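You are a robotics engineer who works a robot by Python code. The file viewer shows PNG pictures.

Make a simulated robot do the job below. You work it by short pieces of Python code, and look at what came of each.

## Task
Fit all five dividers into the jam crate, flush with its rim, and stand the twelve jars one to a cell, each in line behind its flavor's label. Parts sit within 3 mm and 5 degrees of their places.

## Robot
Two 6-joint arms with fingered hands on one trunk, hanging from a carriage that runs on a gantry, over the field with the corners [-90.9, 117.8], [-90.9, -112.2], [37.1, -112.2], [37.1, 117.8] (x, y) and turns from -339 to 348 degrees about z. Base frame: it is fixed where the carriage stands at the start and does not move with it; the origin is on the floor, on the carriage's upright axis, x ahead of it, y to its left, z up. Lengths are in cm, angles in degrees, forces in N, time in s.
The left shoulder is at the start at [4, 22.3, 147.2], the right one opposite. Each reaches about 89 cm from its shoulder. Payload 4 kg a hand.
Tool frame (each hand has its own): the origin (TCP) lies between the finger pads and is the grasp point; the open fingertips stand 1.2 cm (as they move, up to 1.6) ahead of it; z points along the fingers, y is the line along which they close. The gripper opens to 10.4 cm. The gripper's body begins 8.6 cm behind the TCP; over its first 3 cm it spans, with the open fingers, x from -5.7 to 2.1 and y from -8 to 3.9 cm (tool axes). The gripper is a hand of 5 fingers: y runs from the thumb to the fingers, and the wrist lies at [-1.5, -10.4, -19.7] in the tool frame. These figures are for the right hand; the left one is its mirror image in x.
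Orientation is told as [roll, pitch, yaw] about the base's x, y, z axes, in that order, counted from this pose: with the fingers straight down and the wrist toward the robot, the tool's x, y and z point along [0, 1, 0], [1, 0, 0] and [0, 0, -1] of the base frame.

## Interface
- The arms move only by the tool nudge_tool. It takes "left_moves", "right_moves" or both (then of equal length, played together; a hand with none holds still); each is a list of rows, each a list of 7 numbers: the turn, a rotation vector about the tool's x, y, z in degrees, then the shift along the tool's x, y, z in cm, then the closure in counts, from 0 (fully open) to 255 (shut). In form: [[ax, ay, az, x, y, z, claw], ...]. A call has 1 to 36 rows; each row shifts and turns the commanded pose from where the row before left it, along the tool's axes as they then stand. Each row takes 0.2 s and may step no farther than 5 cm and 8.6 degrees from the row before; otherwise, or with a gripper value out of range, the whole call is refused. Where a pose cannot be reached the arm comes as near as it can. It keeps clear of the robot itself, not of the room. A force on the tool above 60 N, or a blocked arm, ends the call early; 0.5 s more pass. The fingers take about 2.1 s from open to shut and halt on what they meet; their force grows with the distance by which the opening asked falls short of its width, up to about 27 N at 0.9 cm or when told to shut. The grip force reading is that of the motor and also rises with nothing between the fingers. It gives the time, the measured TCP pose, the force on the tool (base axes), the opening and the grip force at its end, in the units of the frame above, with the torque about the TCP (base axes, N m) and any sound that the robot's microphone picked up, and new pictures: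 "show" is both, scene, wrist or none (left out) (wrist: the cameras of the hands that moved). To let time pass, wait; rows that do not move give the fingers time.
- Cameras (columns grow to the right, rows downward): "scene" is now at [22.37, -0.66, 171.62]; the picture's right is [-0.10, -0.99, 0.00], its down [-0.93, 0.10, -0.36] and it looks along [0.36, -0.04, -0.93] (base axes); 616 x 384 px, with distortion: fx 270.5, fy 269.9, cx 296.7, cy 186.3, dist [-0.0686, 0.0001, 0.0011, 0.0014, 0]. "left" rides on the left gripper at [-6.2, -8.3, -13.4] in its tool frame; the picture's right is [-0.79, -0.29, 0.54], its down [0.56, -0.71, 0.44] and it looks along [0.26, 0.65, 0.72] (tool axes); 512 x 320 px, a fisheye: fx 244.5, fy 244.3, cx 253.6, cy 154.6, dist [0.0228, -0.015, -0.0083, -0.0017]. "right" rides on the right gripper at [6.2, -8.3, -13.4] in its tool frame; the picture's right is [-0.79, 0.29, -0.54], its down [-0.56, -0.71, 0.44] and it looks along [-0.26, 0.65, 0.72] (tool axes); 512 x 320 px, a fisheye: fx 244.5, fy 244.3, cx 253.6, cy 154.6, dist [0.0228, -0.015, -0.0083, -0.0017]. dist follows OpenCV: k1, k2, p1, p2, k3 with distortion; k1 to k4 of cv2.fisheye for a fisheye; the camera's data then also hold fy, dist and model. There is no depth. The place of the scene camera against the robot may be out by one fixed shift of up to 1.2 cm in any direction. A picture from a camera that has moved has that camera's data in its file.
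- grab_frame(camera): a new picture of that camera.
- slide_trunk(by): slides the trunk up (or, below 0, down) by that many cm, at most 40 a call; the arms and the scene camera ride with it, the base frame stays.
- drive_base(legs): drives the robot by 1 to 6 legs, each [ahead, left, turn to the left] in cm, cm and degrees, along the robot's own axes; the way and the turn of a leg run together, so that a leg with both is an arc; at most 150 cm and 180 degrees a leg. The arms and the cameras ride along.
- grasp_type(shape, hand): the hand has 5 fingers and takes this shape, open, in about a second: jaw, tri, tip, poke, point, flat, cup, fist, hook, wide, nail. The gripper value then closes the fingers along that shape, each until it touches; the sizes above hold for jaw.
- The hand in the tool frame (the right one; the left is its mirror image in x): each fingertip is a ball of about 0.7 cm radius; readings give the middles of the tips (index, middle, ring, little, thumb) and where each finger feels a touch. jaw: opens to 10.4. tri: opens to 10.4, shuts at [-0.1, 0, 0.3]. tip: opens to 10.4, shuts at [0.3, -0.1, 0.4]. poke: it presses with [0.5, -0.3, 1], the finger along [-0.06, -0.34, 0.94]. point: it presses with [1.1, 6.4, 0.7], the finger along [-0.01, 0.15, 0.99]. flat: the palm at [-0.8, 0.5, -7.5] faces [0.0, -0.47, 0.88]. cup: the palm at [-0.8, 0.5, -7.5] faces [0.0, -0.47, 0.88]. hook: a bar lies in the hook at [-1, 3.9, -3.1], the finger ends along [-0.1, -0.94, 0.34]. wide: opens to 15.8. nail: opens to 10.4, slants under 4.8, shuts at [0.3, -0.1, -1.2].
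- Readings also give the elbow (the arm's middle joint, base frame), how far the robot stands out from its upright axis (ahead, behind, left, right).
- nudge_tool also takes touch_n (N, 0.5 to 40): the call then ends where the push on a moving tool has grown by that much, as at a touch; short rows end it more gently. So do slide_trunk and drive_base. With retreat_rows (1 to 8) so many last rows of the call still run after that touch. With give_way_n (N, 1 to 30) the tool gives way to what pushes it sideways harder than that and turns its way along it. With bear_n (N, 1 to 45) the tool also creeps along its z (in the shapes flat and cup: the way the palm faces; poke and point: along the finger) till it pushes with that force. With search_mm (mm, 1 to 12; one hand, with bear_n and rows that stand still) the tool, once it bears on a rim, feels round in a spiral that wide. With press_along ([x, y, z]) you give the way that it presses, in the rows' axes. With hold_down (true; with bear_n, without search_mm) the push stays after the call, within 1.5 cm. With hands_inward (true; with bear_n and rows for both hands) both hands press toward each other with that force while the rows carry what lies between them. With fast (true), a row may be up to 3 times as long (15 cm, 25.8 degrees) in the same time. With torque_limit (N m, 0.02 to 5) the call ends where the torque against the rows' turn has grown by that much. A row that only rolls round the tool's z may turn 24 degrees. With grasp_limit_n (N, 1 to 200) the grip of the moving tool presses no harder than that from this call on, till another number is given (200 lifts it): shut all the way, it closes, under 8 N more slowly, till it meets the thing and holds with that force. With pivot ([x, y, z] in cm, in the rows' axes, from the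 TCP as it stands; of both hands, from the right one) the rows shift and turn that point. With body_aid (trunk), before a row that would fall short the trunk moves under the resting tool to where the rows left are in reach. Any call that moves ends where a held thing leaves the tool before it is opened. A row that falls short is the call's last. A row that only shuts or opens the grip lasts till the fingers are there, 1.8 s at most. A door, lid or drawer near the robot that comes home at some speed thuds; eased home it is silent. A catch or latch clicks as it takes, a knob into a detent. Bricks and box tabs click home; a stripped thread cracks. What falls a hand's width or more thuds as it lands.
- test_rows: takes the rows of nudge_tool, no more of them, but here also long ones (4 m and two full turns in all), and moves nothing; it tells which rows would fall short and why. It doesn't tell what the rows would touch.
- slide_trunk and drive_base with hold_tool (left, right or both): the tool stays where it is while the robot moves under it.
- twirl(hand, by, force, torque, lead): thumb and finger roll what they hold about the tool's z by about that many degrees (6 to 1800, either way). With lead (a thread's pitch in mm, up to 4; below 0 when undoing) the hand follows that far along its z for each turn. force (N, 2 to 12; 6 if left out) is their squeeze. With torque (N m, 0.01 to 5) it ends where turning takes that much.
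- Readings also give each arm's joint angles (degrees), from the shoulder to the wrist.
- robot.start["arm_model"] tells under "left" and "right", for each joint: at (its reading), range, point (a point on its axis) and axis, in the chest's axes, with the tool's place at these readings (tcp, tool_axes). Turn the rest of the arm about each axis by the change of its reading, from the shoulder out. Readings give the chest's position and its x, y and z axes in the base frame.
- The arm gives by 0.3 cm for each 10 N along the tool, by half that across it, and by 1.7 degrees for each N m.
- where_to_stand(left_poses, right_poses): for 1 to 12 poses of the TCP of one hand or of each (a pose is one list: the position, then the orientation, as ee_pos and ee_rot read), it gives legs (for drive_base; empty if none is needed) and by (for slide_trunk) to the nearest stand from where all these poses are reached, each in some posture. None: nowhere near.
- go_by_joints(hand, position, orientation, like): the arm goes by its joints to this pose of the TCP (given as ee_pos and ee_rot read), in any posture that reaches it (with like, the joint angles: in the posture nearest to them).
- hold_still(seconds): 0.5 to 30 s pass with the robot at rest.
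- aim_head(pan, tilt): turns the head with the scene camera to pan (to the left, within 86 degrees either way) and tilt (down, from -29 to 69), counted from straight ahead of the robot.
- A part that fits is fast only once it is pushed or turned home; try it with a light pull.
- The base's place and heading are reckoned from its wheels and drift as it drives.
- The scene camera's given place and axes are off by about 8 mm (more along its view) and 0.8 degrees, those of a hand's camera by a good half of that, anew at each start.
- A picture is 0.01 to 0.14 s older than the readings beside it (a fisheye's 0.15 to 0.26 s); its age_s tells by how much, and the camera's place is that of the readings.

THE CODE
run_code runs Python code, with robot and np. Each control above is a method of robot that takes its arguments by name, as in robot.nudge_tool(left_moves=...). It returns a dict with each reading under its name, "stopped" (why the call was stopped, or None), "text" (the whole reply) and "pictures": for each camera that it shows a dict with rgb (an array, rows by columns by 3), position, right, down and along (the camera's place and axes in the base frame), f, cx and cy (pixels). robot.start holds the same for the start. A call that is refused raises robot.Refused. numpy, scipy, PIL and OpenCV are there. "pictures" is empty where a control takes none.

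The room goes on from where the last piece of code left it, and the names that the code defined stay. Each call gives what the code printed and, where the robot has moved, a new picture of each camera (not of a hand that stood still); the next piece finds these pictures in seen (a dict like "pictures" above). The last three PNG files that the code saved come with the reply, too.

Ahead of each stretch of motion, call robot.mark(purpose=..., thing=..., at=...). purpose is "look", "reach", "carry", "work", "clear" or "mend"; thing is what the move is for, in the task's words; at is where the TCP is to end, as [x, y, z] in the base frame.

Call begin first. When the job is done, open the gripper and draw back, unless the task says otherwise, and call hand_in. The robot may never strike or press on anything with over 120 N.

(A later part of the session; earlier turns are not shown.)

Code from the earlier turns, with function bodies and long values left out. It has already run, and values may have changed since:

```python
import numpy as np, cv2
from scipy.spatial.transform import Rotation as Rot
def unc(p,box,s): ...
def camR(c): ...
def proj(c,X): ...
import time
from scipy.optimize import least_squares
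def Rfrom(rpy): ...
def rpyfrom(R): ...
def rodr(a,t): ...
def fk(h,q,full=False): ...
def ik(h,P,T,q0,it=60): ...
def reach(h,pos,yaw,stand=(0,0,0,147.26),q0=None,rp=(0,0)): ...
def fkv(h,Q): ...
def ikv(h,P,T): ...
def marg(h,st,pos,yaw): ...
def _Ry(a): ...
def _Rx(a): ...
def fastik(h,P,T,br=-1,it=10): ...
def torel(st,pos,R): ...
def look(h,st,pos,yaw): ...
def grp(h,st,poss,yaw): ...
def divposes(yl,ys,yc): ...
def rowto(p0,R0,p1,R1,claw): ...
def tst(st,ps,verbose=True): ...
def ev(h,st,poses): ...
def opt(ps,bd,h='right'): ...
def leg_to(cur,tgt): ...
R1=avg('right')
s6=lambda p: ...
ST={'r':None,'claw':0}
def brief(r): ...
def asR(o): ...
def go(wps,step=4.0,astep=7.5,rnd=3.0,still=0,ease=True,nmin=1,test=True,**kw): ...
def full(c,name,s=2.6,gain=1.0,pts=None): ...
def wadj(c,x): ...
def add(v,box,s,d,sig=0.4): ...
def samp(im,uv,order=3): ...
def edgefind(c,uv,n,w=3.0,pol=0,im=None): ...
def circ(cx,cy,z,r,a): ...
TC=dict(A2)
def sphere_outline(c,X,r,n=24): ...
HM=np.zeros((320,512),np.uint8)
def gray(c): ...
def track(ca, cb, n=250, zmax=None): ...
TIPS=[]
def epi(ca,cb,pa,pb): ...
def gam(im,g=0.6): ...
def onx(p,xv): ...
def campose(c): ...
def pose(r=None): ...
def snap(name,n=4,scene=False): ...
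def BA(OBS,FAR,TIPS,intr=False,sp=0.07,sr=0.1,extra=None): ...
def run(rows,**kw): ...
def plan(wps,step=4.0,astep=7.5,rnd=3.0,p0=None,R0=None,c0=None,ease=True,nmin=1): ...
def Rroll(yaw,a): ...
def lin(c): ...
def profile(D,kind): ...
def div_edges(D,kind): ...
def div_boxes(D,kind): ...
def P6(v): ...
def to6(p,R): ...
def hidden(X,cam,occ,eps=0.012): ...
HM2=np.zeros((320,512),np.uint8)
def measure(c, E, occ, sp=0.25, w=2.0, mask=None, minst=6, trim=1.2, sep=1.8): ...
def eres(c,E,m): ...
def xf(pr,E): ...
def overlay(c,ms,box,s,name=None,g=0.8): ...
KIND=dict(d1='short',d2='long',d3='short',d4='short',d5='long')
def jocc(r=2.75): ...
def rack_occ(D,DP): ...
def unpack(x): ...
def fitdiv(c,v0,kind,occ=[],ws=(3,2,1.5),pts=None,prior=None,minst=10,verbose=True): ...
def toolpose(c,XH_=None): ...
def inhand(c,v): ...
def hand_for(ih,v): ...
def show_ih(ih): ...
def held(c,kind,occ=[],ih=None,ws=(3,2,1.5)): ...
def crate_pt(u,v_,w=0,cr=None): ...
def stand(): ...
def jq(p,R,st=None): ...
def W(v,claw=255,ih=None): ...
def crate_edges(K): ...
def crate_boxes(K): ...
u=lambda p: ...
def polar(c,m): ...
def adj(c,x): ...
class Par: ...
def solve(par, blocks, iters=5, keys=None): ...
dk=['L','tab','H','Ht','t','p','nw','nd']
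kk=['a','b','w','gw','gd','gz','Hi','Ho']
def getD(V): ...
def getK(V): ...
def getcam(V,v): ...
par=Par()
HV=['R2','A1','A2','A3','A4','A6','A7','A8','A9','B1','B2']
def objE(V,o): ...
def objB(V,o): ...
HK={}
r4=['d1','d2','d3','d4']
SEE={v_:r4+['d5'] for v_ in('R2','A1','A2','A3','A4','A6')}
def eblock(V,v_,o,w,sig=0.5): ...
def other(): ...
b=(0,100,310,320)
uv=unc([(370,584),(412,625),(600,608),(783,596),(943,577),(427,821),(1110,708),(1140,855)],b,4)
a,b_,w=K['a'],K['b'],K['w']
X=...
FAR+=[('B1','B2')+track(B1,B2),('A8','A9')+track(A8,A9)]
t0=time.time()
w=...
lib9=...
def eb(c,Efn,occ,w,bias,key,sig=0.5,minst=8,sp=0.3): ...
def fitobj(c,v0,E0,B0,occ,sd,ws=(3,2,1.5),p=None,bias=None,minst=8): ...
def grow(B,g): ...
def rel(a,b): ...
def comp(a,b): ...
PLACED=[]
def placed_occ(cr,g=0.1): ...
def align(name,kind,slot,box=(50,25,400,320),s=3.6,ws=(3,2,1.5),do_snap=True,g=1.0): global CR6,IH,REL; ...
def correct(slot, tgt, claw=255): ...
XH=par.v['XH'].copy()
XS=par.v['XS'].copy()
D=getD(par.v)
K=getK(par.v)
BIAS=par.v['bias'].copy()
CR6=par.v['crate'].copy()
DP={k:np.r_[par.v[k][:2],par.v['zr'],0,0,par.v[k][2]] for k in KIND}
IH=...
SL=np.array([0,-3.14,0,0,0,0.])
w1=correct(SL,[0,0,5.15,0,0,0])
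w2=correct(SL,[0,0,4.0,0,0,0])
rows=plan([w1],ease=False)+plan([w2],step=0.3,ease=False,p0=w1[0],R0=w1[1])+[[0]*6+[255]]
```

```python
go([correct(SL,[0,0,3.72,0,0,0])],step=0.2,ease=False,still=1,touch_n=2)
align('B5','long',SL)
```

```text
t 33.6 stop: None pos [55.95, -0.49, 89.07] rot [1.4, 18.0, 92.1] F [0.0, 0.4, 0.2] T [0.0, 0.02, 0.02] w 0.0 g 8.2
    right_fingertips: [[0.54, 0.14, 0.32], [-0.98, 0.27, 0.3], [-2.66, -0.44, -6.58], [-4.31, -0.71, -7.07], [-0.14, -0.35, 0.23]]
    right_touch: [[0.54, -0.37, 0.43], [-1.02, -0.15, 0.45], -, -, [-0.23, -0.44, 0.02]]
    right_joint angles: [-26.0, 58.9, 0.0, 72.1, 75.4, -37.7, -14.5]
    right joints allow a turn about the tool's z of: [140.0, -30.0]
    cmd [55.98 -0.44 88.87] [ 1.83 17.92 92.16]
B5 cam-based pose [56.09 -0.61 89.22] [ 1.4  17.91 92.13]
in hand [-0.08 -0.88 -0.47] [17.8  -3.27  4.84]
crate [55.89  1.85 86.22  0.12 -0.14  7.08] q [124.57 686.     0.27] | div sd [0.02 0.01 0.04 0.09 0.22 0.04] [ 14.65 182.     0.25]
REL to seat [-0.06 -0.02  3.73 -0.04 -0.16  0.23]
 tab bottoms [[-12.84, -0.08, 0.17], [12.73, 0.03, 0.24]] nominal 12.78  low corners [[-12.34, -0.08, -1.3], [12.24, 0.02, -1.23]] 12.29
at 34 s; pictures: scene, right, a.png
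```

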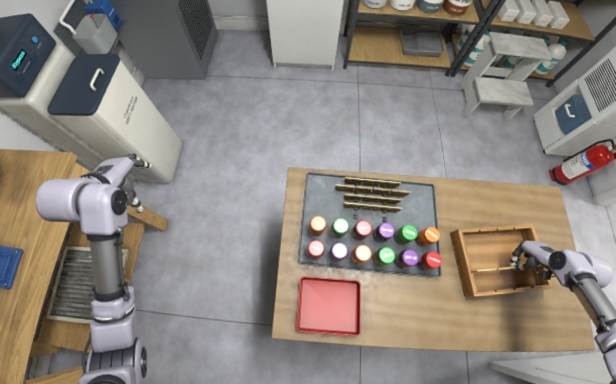

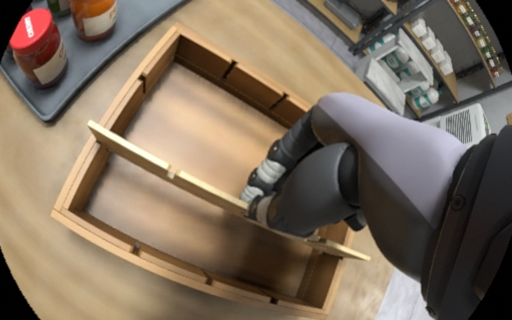

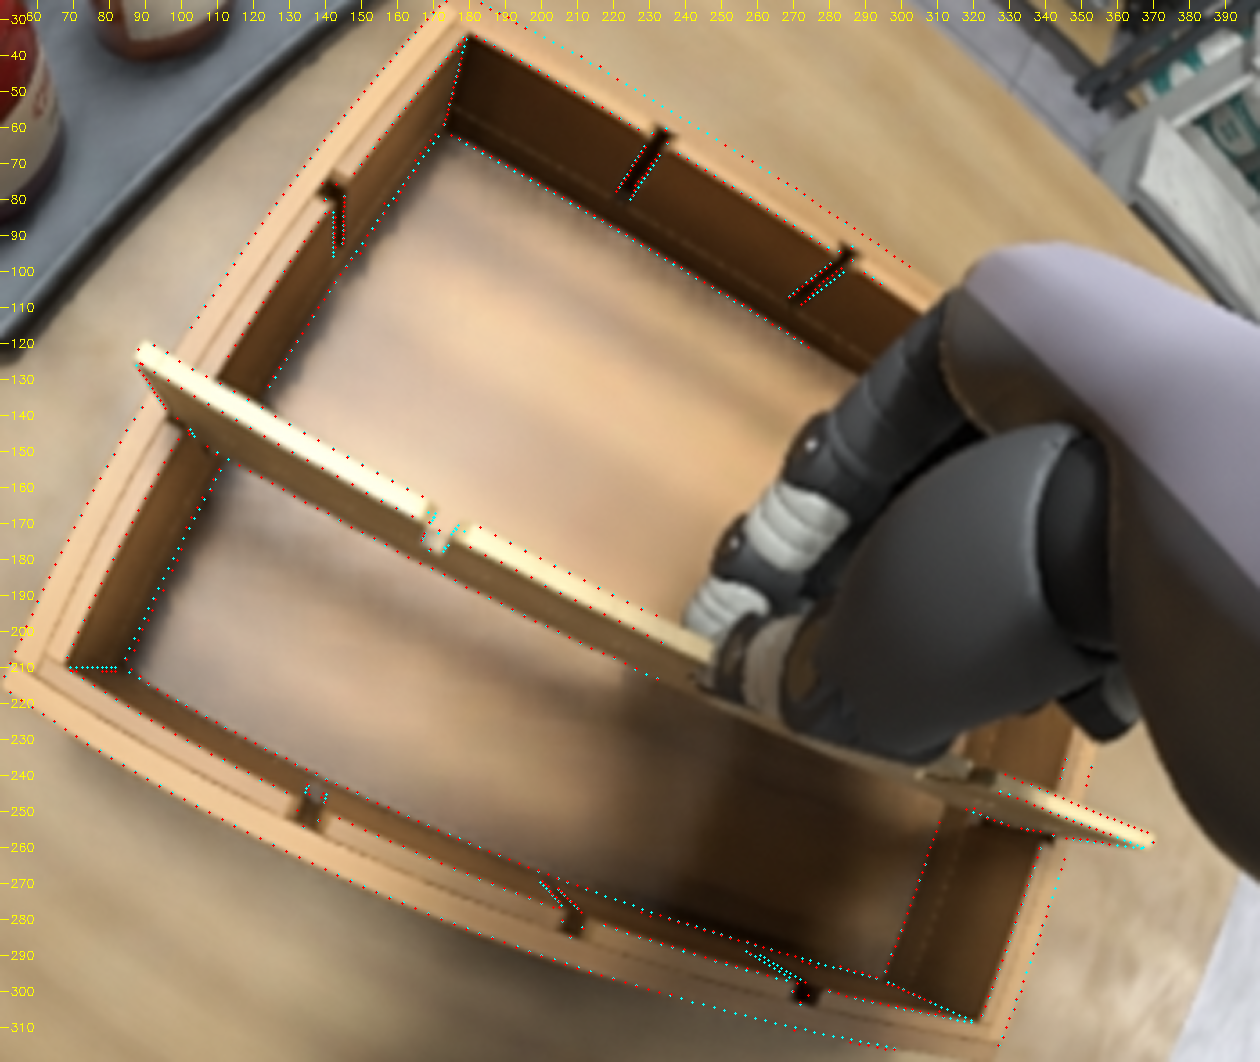

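```python
w1=correct(SL,[-0.02,0,3.5,0,0,0]); w2=correct(SL,[-0.02,0,2.0,0,0,0])
rows=plan([w1],ease=False)+plan([w2],step=0.3,ease=False,p0=w1[0],R0=w1[1])+[[0]*6+[255]]
run(rows,touch_n=3)
align('B6','long',SL)
```

```text
t 35.3 stop: None pos [55.89, -0.73, 87.29] rot [1.9, 18.0, 91.8] F [-0.4, 0.7, 0.0] T [0.0, 0.02, -0.01] w 0.0 g 7.8
    right_fingertips: [[0.54, 0.14, 0.32], [-0.98, 0.27, 0.3], [-2.66, -0.44, -6.58], [-4.31, -0.71, -7.07], [-0.14, -0.35, 0.23]]
    right_touch: [[0.41, -0.39, 0.47], [-0.99, -0.17, 0.43], -, -, [-0.25, -0.58, -0.04]]
    right_joint angles: [-20.9, 55.1, 0.0, 66.8, 74.9, -39.7, -19.4]
    right joints allow a turn about the tool's z of: [130.0, -30.0]
    cmd [56.02 -0.4  87.14] [ 2.   17.89 91.98]
B6 cam-based pose [56.12 -0.68 87.34] [ 1.99 17.99 91.73]
in hand [-0.13 -0.92 -0.53] [17.88 -3.6   5.14]
crate [55.92  1.82 86.17  0.05 -0.14  7.06] q [111.59 668.     0.25] | div sd [0.06 0.01 0.04 0.09 0.42 0.08] [ 15.91 165.     0.26]
REL to seat [-0.03 -0.08  1.95  0.09  0.19  0.05]
 tab bottoms [[-12.83, -0.08, -1.53], [12.74, -0.06, -1.61]] nominal 12.78  low corners [[-12.34, -0.08, -3.0], [12.24, -0.06, -3.08]] 12.29
at 35 s; pictures: scene, right, a.png
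```

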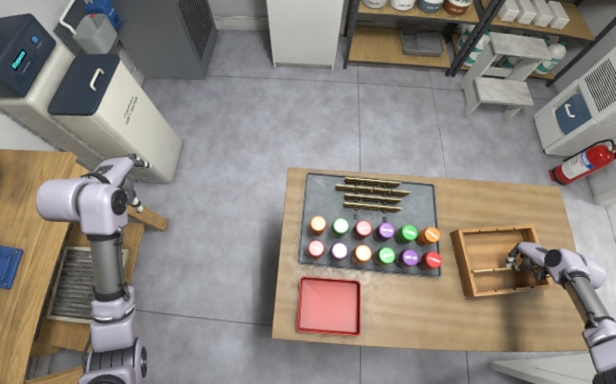

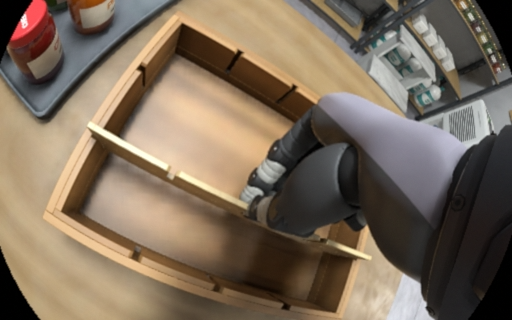

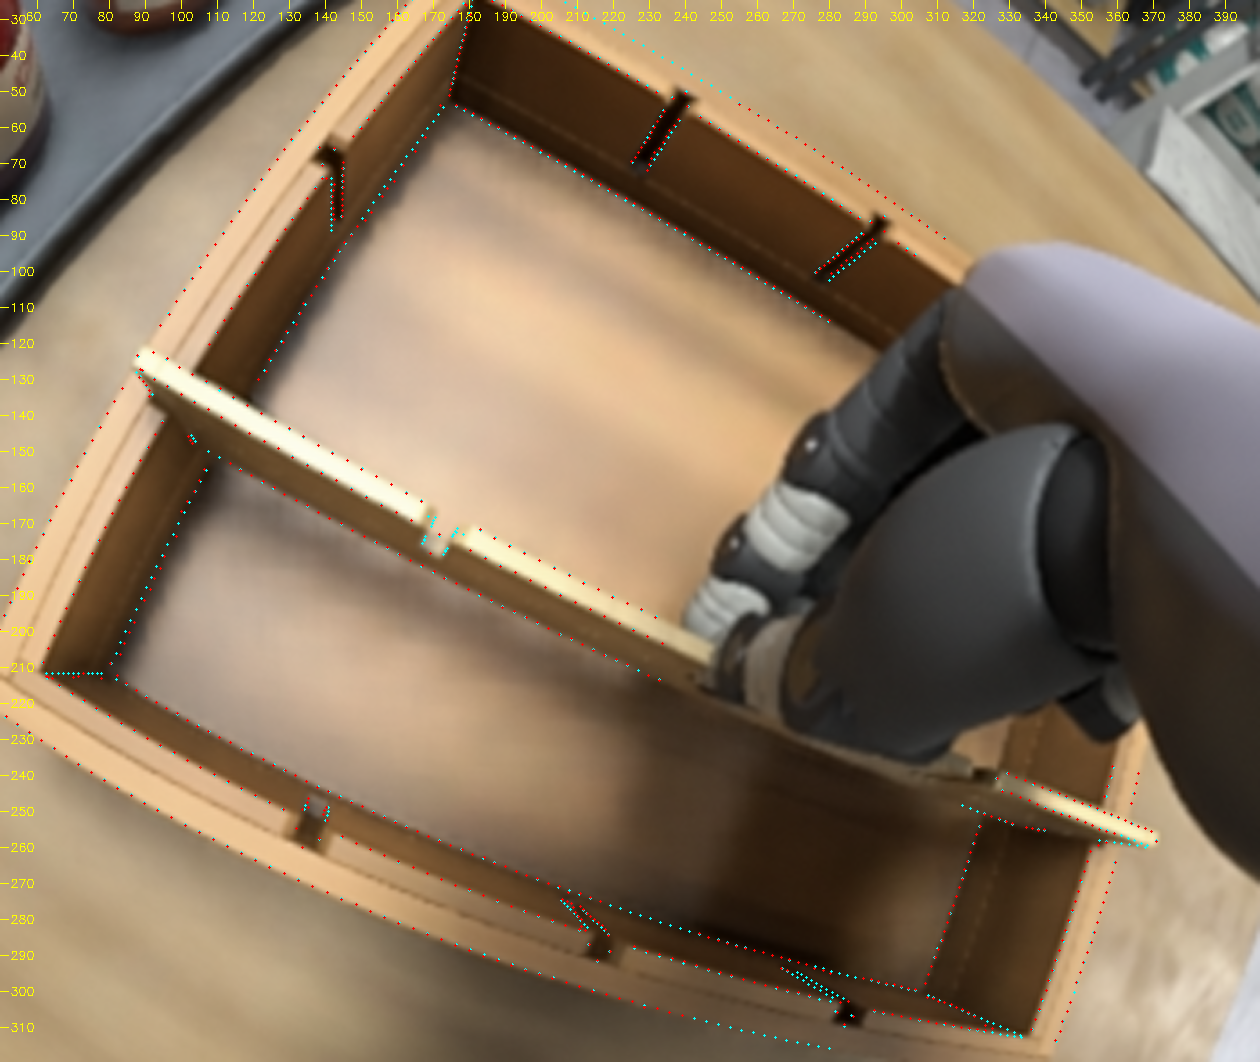

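```python
robot.mark(purpose='work',thing='long divider',at=[56.1,-0.6,85.3])
w1=correct(SL,[-0.02,-0.02,0.4,0,0.1,0.03]); w2=correct(SL,[-0.02,-0.02,-0.3,0,0.1,0.03])
rows=plan([w1],step=0.45,ease=False)+plan([w2],step=0.18,ease=False,p0=w1[0],R0=w1[1])+[[0]*6+[255]]
run(rows,touch_n=4)
align('B7','long',SL)
```

```text
t 37.6 stop: stopped in row 9 (right hand): the force on the tool changed by as much as was asked; the commanded pose now lies on the row's line, as far along as the tool got pos [55.91, -0.41, 85.34] rot [1.9, 18.0, 91.8] F [-0.1, -0.2, 0.2] T [-0.01, 0.01, 0.01] w 0.0 g 10.1
    right_fingertips: [[0.68, 0.14, 0.17], [-0.98, 0.26, 0.3], [-2.66, -0.44, -6.58], [-4.3, -0.77, -7.05], [-0.14, -0.35, 0.23]]
    right_touch: [[0.54, -0.35, 0.42], [-1.12, -0.28, 0.57], -, -, [-0.22, -0.58, 0.12]]
    right_joint angles: [-15.6, 51.6, 0.0, 60.7, 73.8, -41.1, -24.6]
    right joints allow a turn about the tool's z of: [120.0, -20.0]
    stopped in row 9 (right hand): the force on the tool changed by as much as was asked; the commanded pose now lies on the row's line, as far along as the tool got
    cmd [56.03 -0.34 85.34] [ 1.9  17.98 91.93]
B7 cam-based pose [56.2  -0.6  85.44] [ 1.93 18.11 91.76]
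in hand [-0.13 -0.93 -0.52] [17.7  -3.5   5.25]
crate [55.92  1.8  86.14 -0.1  -0.07  7.08] q [113.71 653.     0.27] | div sd [0.02 0.01 0.05 0.1  0.31 0.06] [ 19.41 158.     0.27]
REL to seat [ 0.06 -0.01  0.06 -0.05  0.19  0.15]
 tab bottoms [[-12.73, -0.04, -3.41], [12.84, 0.02, -3.5]] nominal 12.78  low corners [[-12.24, -0.04, -4.89], [12.34, 0.02, -4.97]] 12.29
at 38 s; pictures: scene, right, a.png
```

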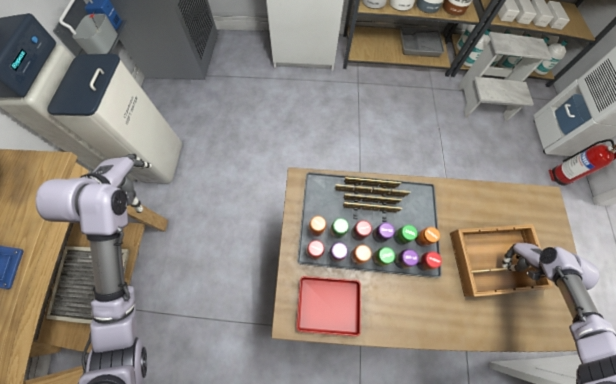

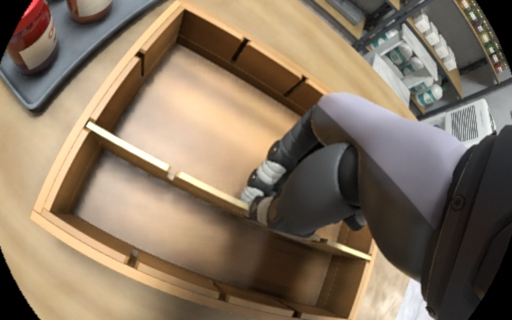

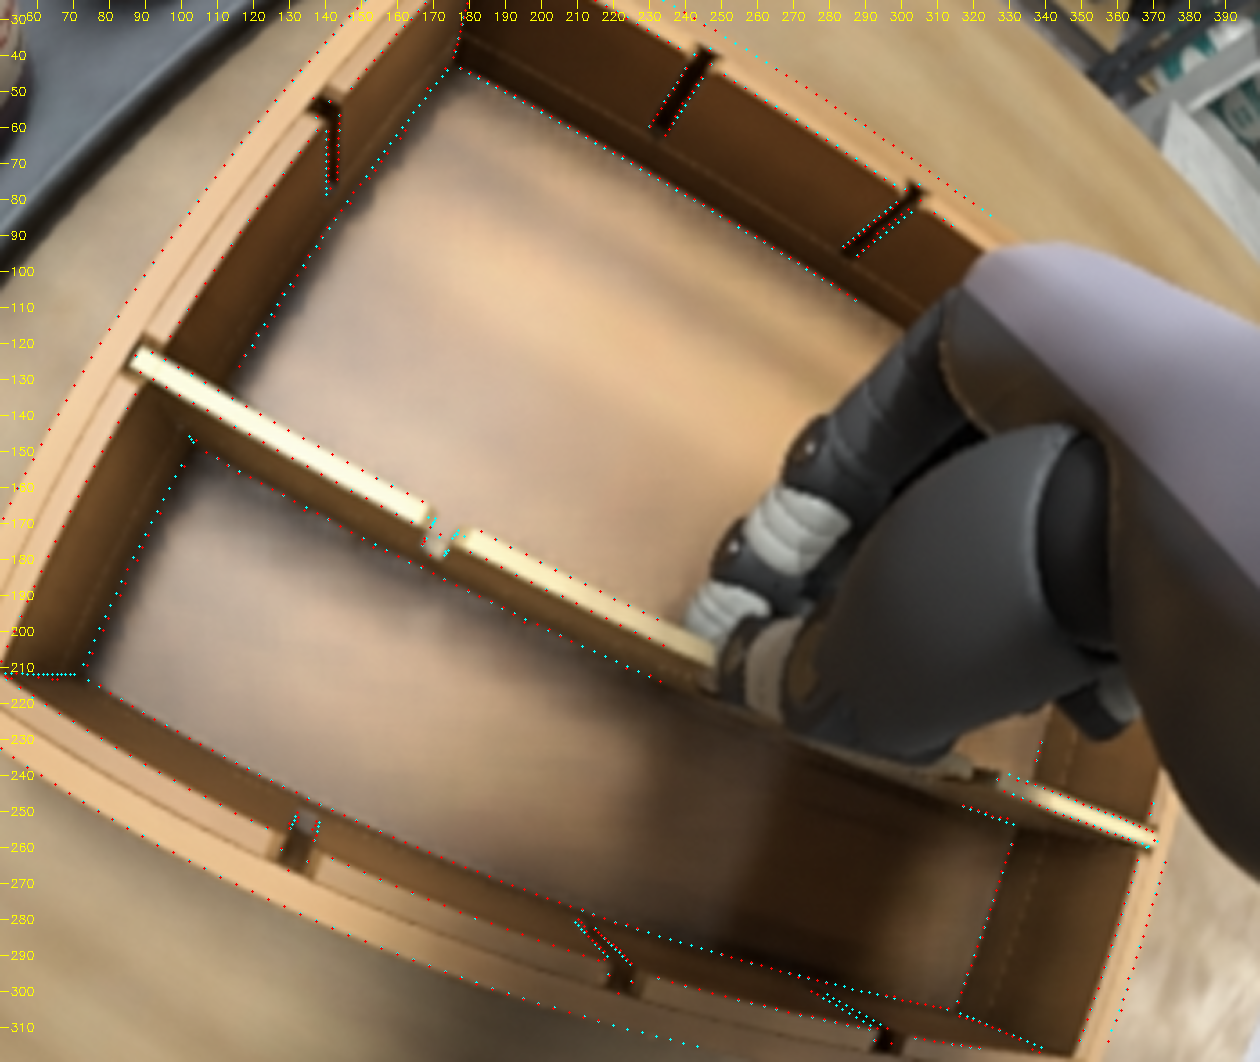

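```python
CR6=np.array([55.9,1.81,86.15,0,0,7.08])
robot.mark(purpose='clear',thing='long divider',at=[56,-0.5,89])
run([[0]*6+[c_] for c_ in (245,235,225,215,205,195,195)],touch_n=6)
snap('B8'); full(B8,'a.png')
```

```text
t 40.5 stop: None pos [55.87, -0.41, 85.23] rot [1.9, 17.9, 91.7] F [-1.0, 2.7, -0.7] T [-0.01, -0.05, 0.0] w 2.87 g 0.1
    right_mean force: [0.08, 2.57, -0.88]
    right_fingertips: [[0.64, 1.91, 0.35], [-0.99, 1.92, 0.4], [-2.58, -0.75, -5.52], [-4.18, -0.95, -6.16], [0.01, -2.49, 0.28]]
    right_touch: [-, -, -, -, [-0.01, -2.61, 0.12]]
    right_joint angles: [-15.6, 51.6, 0.0, 60.8, 73.7, -41.0, -24.6]
    right joints allow a turn about the tool's z of: [120.0, -20.0]
    cmd [56.03 -0.34 85.34] [ 1.9  17.98 91.93]
B8 cam-based pose [56.14 -0.4  85.45] [ 1.94 17.84 91.8 ]
at 41 s; pictures: scene, right, a.png
```

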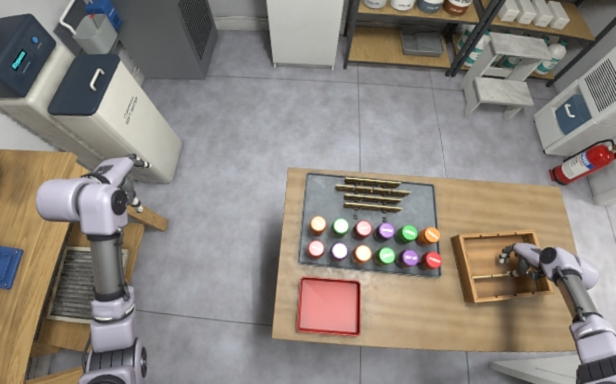

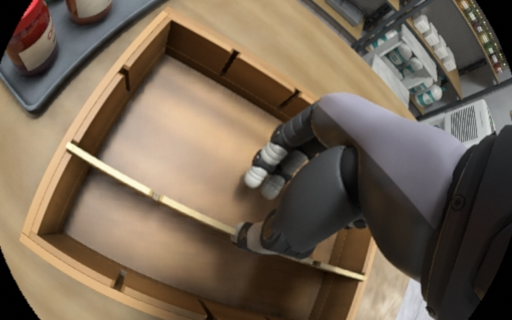

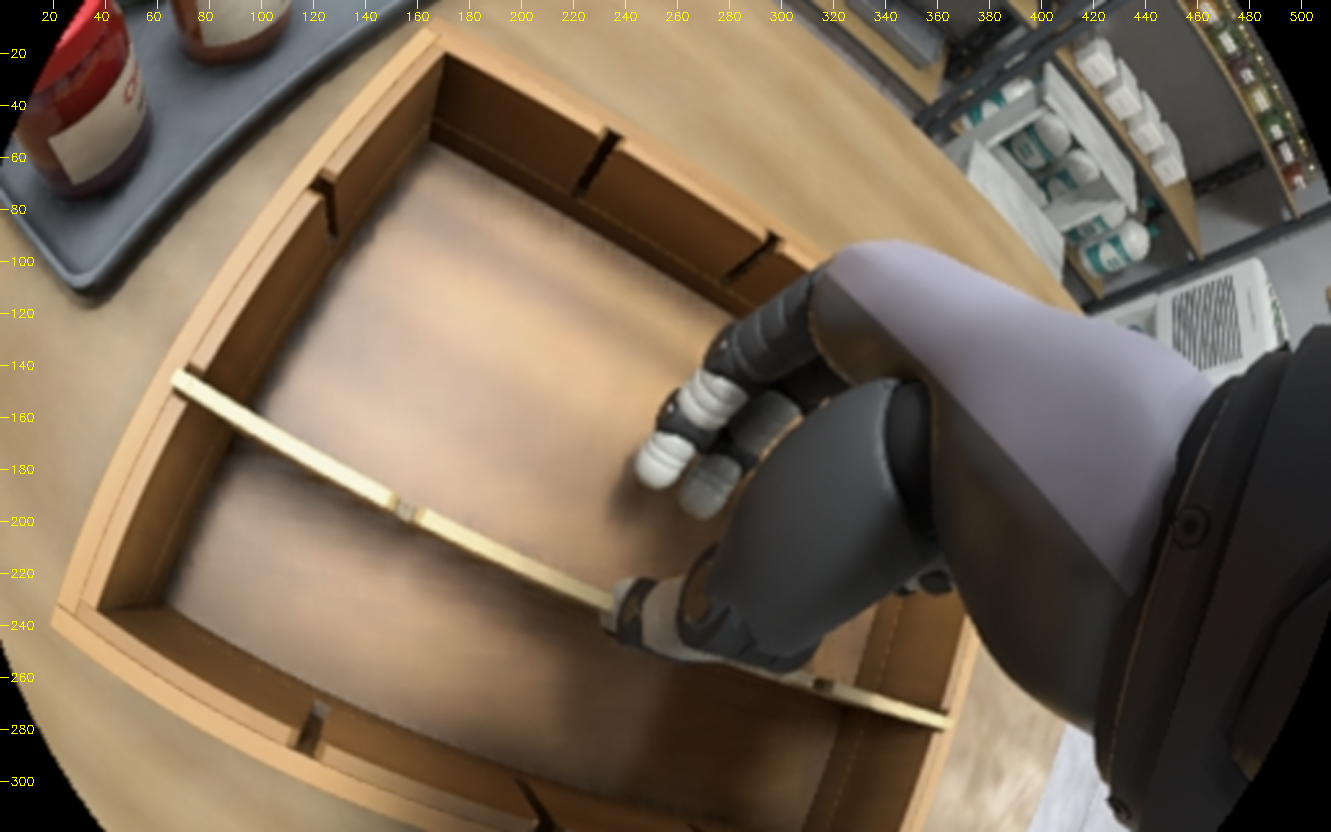

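```python
def fitcrate(c0,cr0,ws=(6,4,3,2,1.5),occ=None):
    c=adj(c0,XH if c0['model']=='fisheye' else XS); cr=np.array(cr0,float)
    for w in ws:
        cr,sd,m,q=fitobj(c,cr,crate_edges(K),crate_boxes(K),placed_occ(cr,0.2)+(occ or []),[2,2,1,.2,.2,5] if c0['model']=='fisheye' else [2,2,.01,.01,.01,5],ws=(w,),p=np.r_[cr[:2],CR6[2],0,0,cr[5]])
    print('crate',cr.round(2),np.round(q,2)); return cr,m,c
PLACED.append(('long',SL.copy()))
B8['mask']=np.maximum(HM,HM2)
cr,m,c=fitcrate(B8,CR6+[0.25,-2.1,0,0,0,0]); overlay(c,[m],(10,0,400,320),3.2,'b.png',g=1)
pt,Rt=toolpose(c); th=np.array(ST['r']['right_fingertips'][4]); print('thumb in divider frame',((pt+Rt@th-P6(comp(cr,SL))[0])@P6(cr)[1]).round(2))
pc,Rc=ST['cmd']; thw=pc+Rc@th; Vw=P6(cr)[1][:,1]; Uw=P6(cr)[1][:,0]
wps=[]
for f in np.linspace(0,1,7)[1:]:
    Rn=Rot.from_rotvec(Uw*np.radians(22*f)).as_matrix()@Rc; wps.append((thw+Vw*2.2*f-Rn@th,Rn,195))
print(rpyfrom(wps[-1][1]),wps[-1][0],jq(*wps[-1][:2]))
```

```text
crate [55.99 -0.29 86.32  1.22  0.2   6.46] [236.12 467.     0.76]
thumb in divider frame [-0.08  0.57 -0.32]
[ 3.61698715 -3.95482494 92.06904972] [55.78568587  1.85362615 86.3397973 ] (array([-22.,  56.,  59., 122., -24., -64.]), 16)
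at 41 s; pictures: b.png
```

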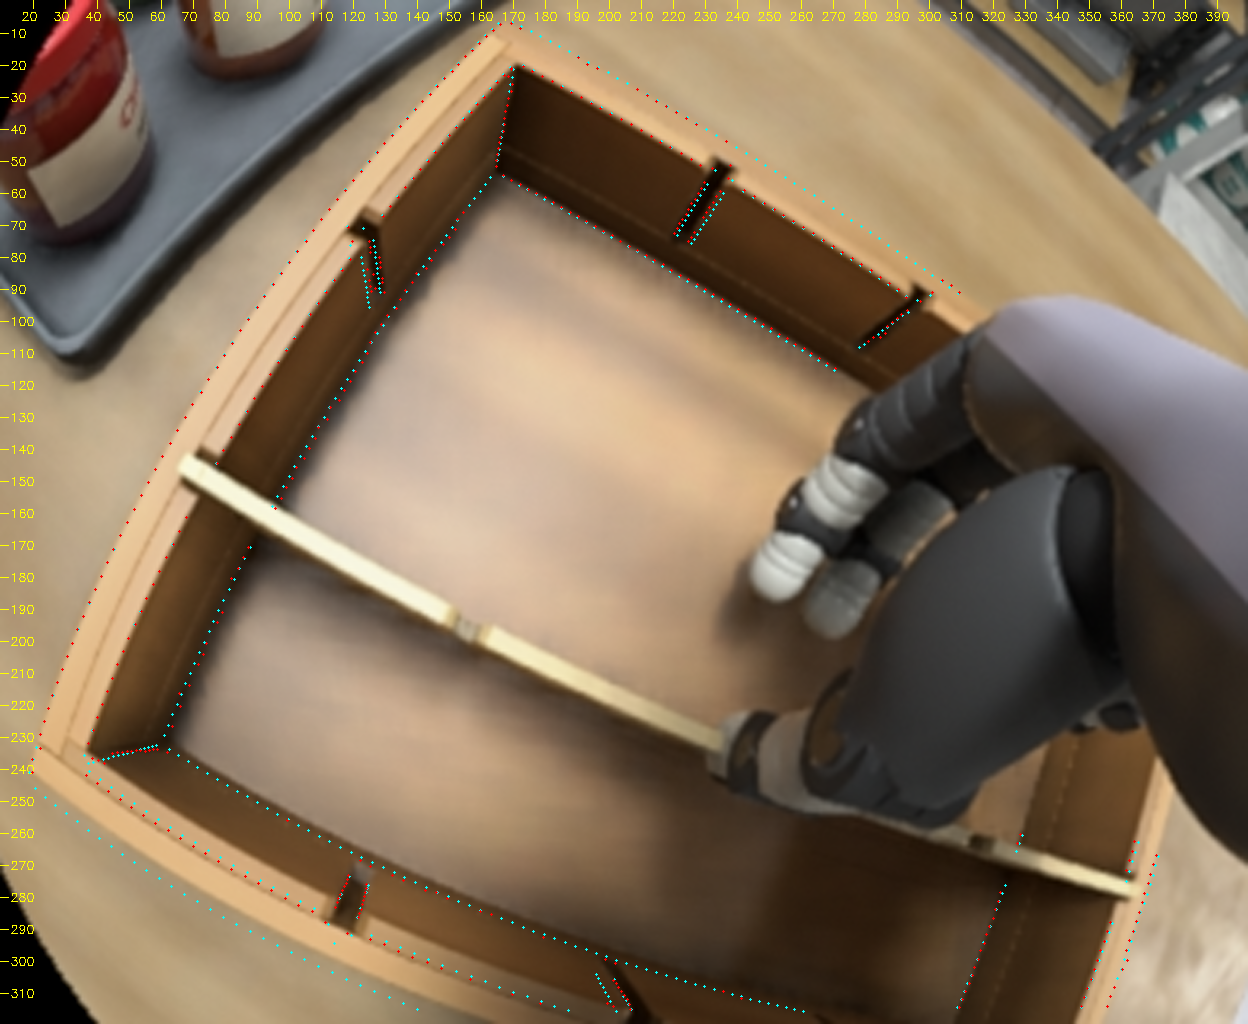

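```python
def crate_from_pts(c,pts,cr0):
    X=np.array([p[0] for p in pts],float); uv=np.array([p[1] for p in pts],float)
    r_=least_squares(lambda v:np.r_[(proj(c,xf(P6(v),X))-uv).ravel(),(v[2:5]-cr0[2:5])/[.1,.2,.2]],cr0); return r_.x
a,b_,w=K['a'],K['b'],K['w']; c=adj(B8,XH); u=lambda p:unc(p,(0,0),2.6)
cr=crate_from_pts(c,[((-a-w,b_+w,0),u((432,14))),((-a,b_,0),u((443,52))),((-a-w,-b_-w,0),u((50,623))),((-a,-b_,0),u((97,608))),((-6.28,b_+.3,0),u((612,133)))],CR6); print(cr.round(2))
cr,m,c=fitcrate(B8,cr,ws=(2,1.5))
v,sd,mv,q=fitobj(c,comp(cr,SL+[0,0,0.6,0,0,0]),div_edges(D,'long'),div_boxes(D,'long'),[('box',P6(cr),crate_boxes(K))],[.05,.05,1,.5,1,.2]); print(rel(comp(cr,SL),v).round(2),sd.round(2))
overlay(c,[m,mv],(10,0,400,320),3.2,'b.png',g=1)
print('thumb in divider frame',((pt+Rt@th-v[:3])@P6(v)[1]).round(2))
```

```text
[55.8   0.22 86.11 -0.01 -0.04  7.12]
crate [55.86  0.13 86.16 -0.05 -0.04  6.88] [ 86.69 568.     0.28]
[-0.03 -0.09  0.54  2.77  0.17 -0.03] [0.04 0.01 0.04 0.16 0.34 0.04]
thumb in divider frame [ 0.01  0.19 -0.77]
at 41 s; pictures: b.png
```

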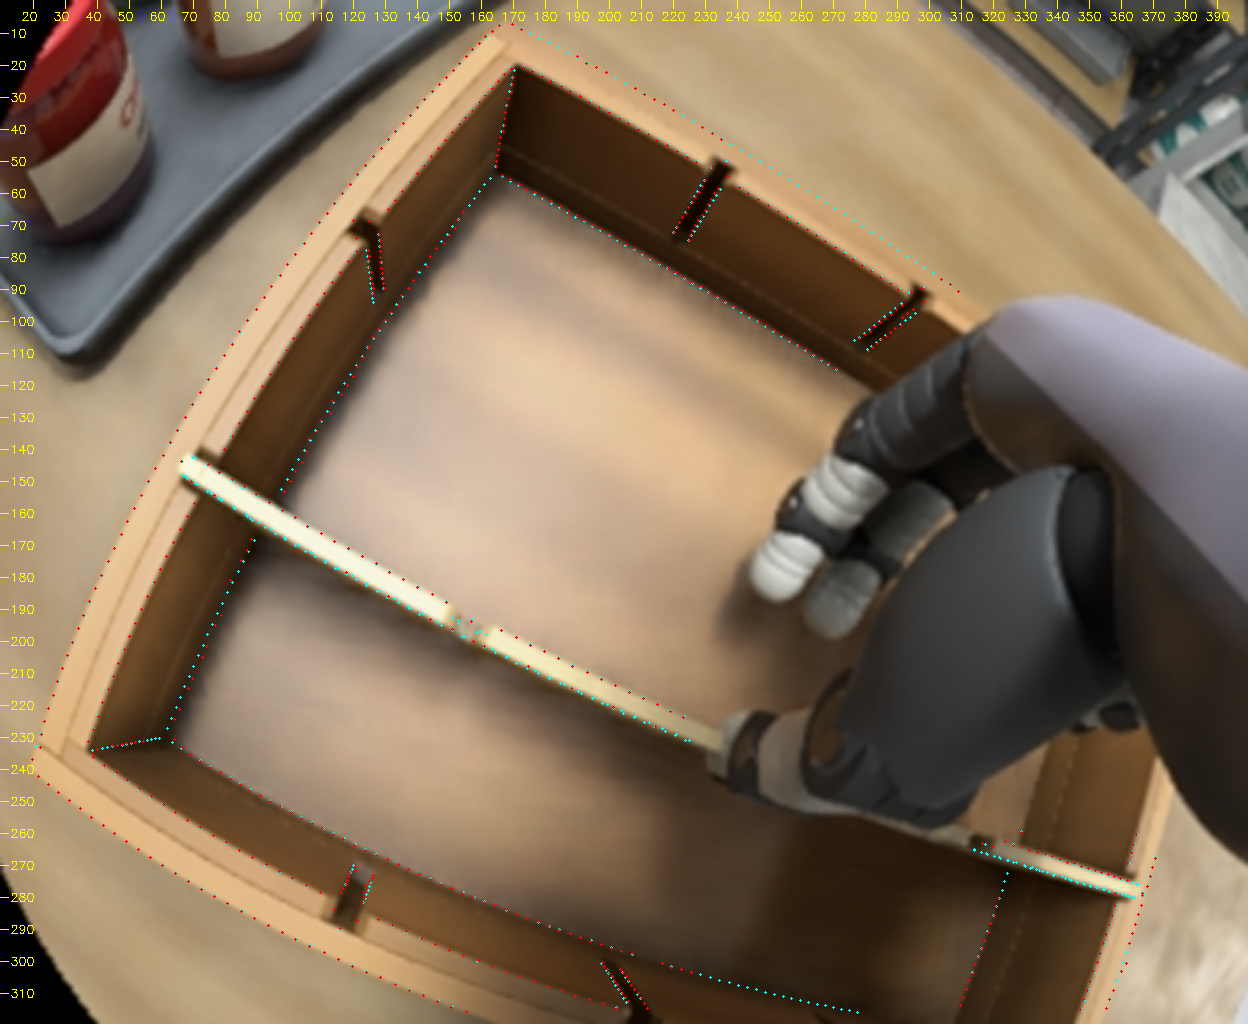

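```python
Vw=P6(cr)[1][:,1]; Uw=P6(cr)[1][:,0]; wps=[]
for f in np.linspace(0,1,7)[1:]:
    Rn=Rot.from_rotvec(Uw*np.radians(22*f)).as_matrix()@Rc; wps.append((thw+Vw*2.0*f-np.array([0,0,0.55])*min(1,f*2)-Rn@th,Rn,195))
robot.mark(purpose='mend',thing='long divider',at=[float(a) for a in wps[-1][0]])
go(wps,astep=3,rnd=0,still=2,touch_n=12)
snap('B9'); B9['mask']=np.maximum(HM,HM2)
cr,m,c=fitcrate(B9,cr+[-0.2,1.7,0,0,0,0],ws=(3,2,1.5))
def divstate(c,cr,slot,kind,w0=0):
    v,sd,mv,q=fitobj(c,comp(cr,slot+[0,0,w0,0,0,0]),div_edges(D,kind),div_boxes(D,kind),[('box',P6(cr),crate_boxes(K))],[.05,.05,1,.5,1,.2] if kind=='long' else [.05,.05,1,1,.5,.2]); print('div rel',rel(comp(cr,slot),v).round(2)); return v,mv
v,mv=divstate(c,cr,SL,'long'); overlay(c,[m,mv],(10,0,400,320),3.2,'b.png',g=1)
pt,Rt=toolpose(c); th=np.array(ST['r']['right_fingertips'][4]); print('thumb in divider frame',((pt+Rt@th-v[:3])@P6(v)[1]).round(2))
```

```text
t 42.7 stop: stopped in row 8 (right hand): the force on the tool changed by as much as was asked; the commanded pose now lies on the row's line, as far along as the tool got pos [56.12, 0.0, 85.47] rot [3.3, 4.5, 91.7] F [-0.2, -6.7, 0.5] T [-0.1, -0.03, -0.07] w 2.44 g 0.0
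    right_fingertips: [[0.64, 1.91, 0.35], [-0.99, 1.92, 0.4], [-2.58, -0.75, -5.52], [-4.18, -0.95, -6.16], [-0.03, -2.08, 0.28]]
    right_touch: [-, -, -, -, [-0.29, -2.12, 0.33]]
    right_joint angles: [-21.9, 54.3, 0.0, 61.1, 99.1, -27.1, -43.1]
    right joints allow a turn about the tool's z of: [0.0, -20.0]
    stopped in row 8 (right hand): the force on the tool changed by as much as was asked; the commanded pose now lies on the row's line, as far along as the tool got
    cmd [55.93  0.45 85.28] [ 2.63  9.72 92.11]
B9 cam-based pose [56.2   0.22 85.44] [ 3.31  4.07 91.82]
crate [55.58  1.65 86.18 -0.41 -1.09  6.58] [188.74 388.     0.72]
div rel [-0.11  0.06 -0.1   0.19 -1.    0.65]
thumb in divider frame [ 0.36 -0.5  -0.8 ]
at 43 s; pictures: scene, right, b.png
```

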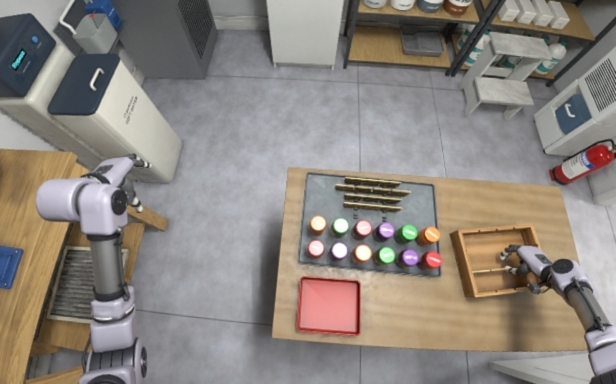

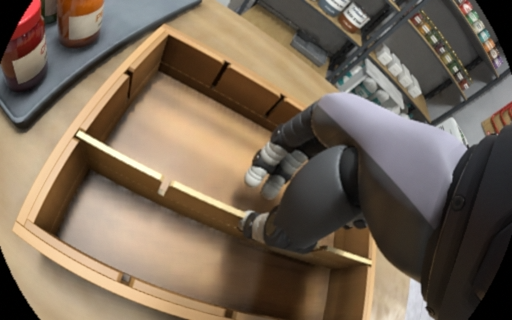

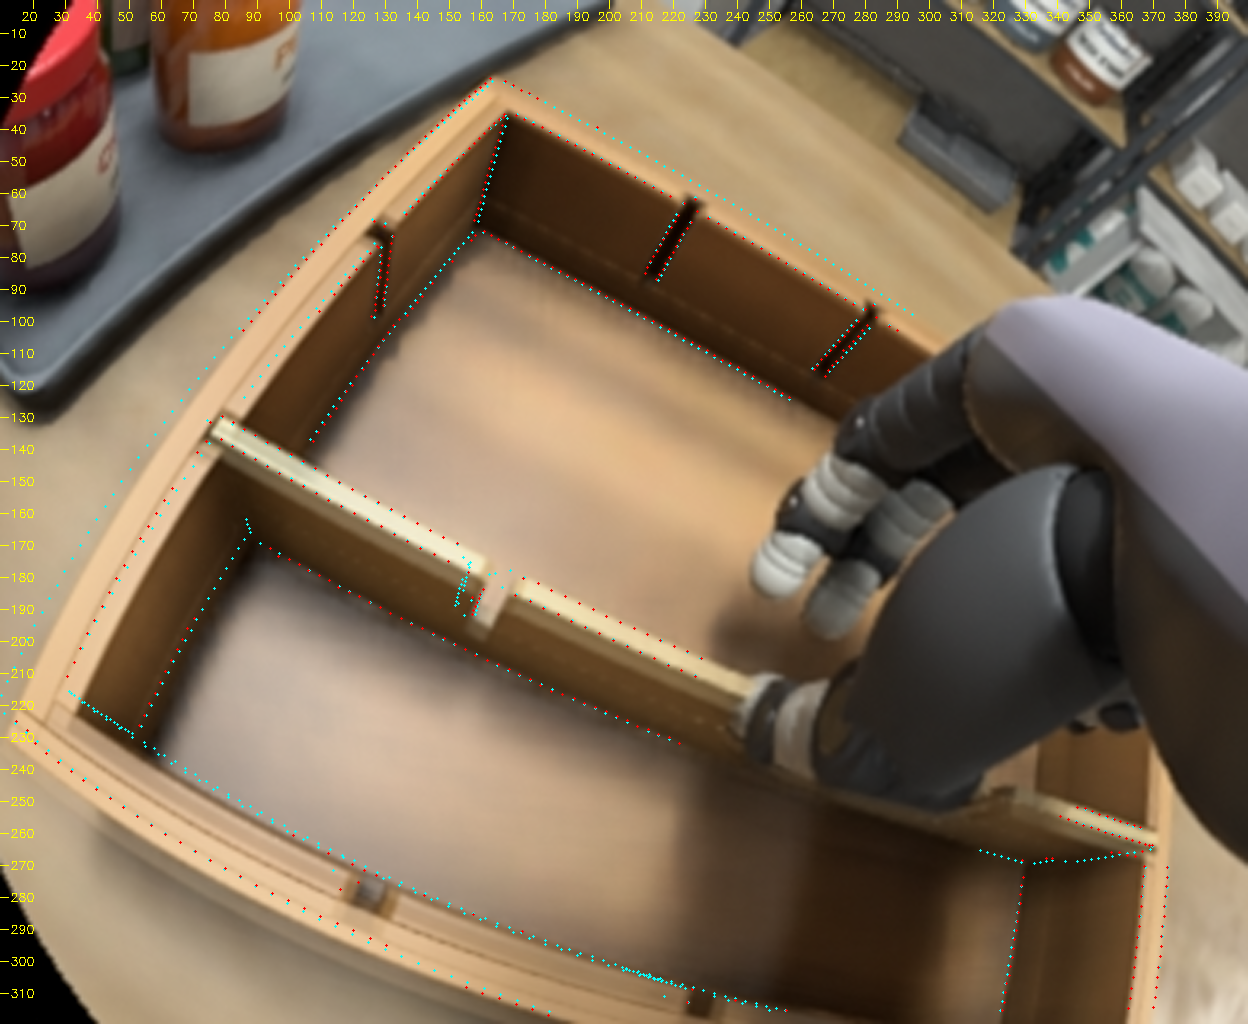

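```python
r=robot.hold_still(seconds=0.5); ST['r']=r; brief(r)
snap('B10',scene=True); B10['mask']=np.maximum(HM,HM2)
full(B10,'a.png')
crs,m,c=fitcrate(SB10,cr,ws=(2,1.5),occ=[('cyl',(np.array([58,-5,0.]),np.eye(3)),(7,87,110))]); overlay(c,[m],(440,215,560,305),9,'c.png',g=1)
cr,m,c=fitcrate(B10,np.r_[crs[:2],CR6[2],0,0,crs[5]],ws=(4,3,2,1.5))
v,mv=divstate(c,cr,SL,'long'); overlay(c,[m,mv],(10,0,400,320),3.2,'b.png',g=1)
pt,Rt=toolpose(c); th=np.array(ST['r']['right_fingertips'][4]); print('thumb in divider frame',((pt+Rt@th-v[:3])@P6(v)[1]).round(2))
```

```text
t 43.8 stop: None pos [56.18, 0.54, 85.49] rot [3.2, 3.9, 91.9] F [0.6, -1.0, -1.2] T [-0.04, -0.05, 0.0] w 2.41 g 0.0
    right_mean force: [1.04, -2.14, -1.18]
    right_fingertips: [[0.64, 1.91, 0.35], [-0.99, 1.92, 0.4], [-2.58, -0.75, -5.52], [-4.18, -0.95, -6.16], [-0.04, -1.71, 0.2]]
    right_touch: [-, -, -, -, [-0.12, -1.84, 0.07]]
    right_joint angles: [-21.5, 54.2, 0.0, 60.9, 99.6, -27.0, -43.9]
B10 cam-based pose [56.21  0.37 85.48] [ 3.36  3.86 91.86]
crate [55.89  1.71 86.15 -0.   -0.    8.01] [ 62.74 242.     0.28]
crate [55.85  1.78 86.1   0.2  -0.09  8.16] [ 94.22 521.     0.28]
div rel [-0.03  0.05 -0.02  0.1   0.43  0.07]
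thumb in divider frame [ 0.03 -0.08 -0.68]
at 44 s; pictures: scene, a.png, c.png, b.png
```

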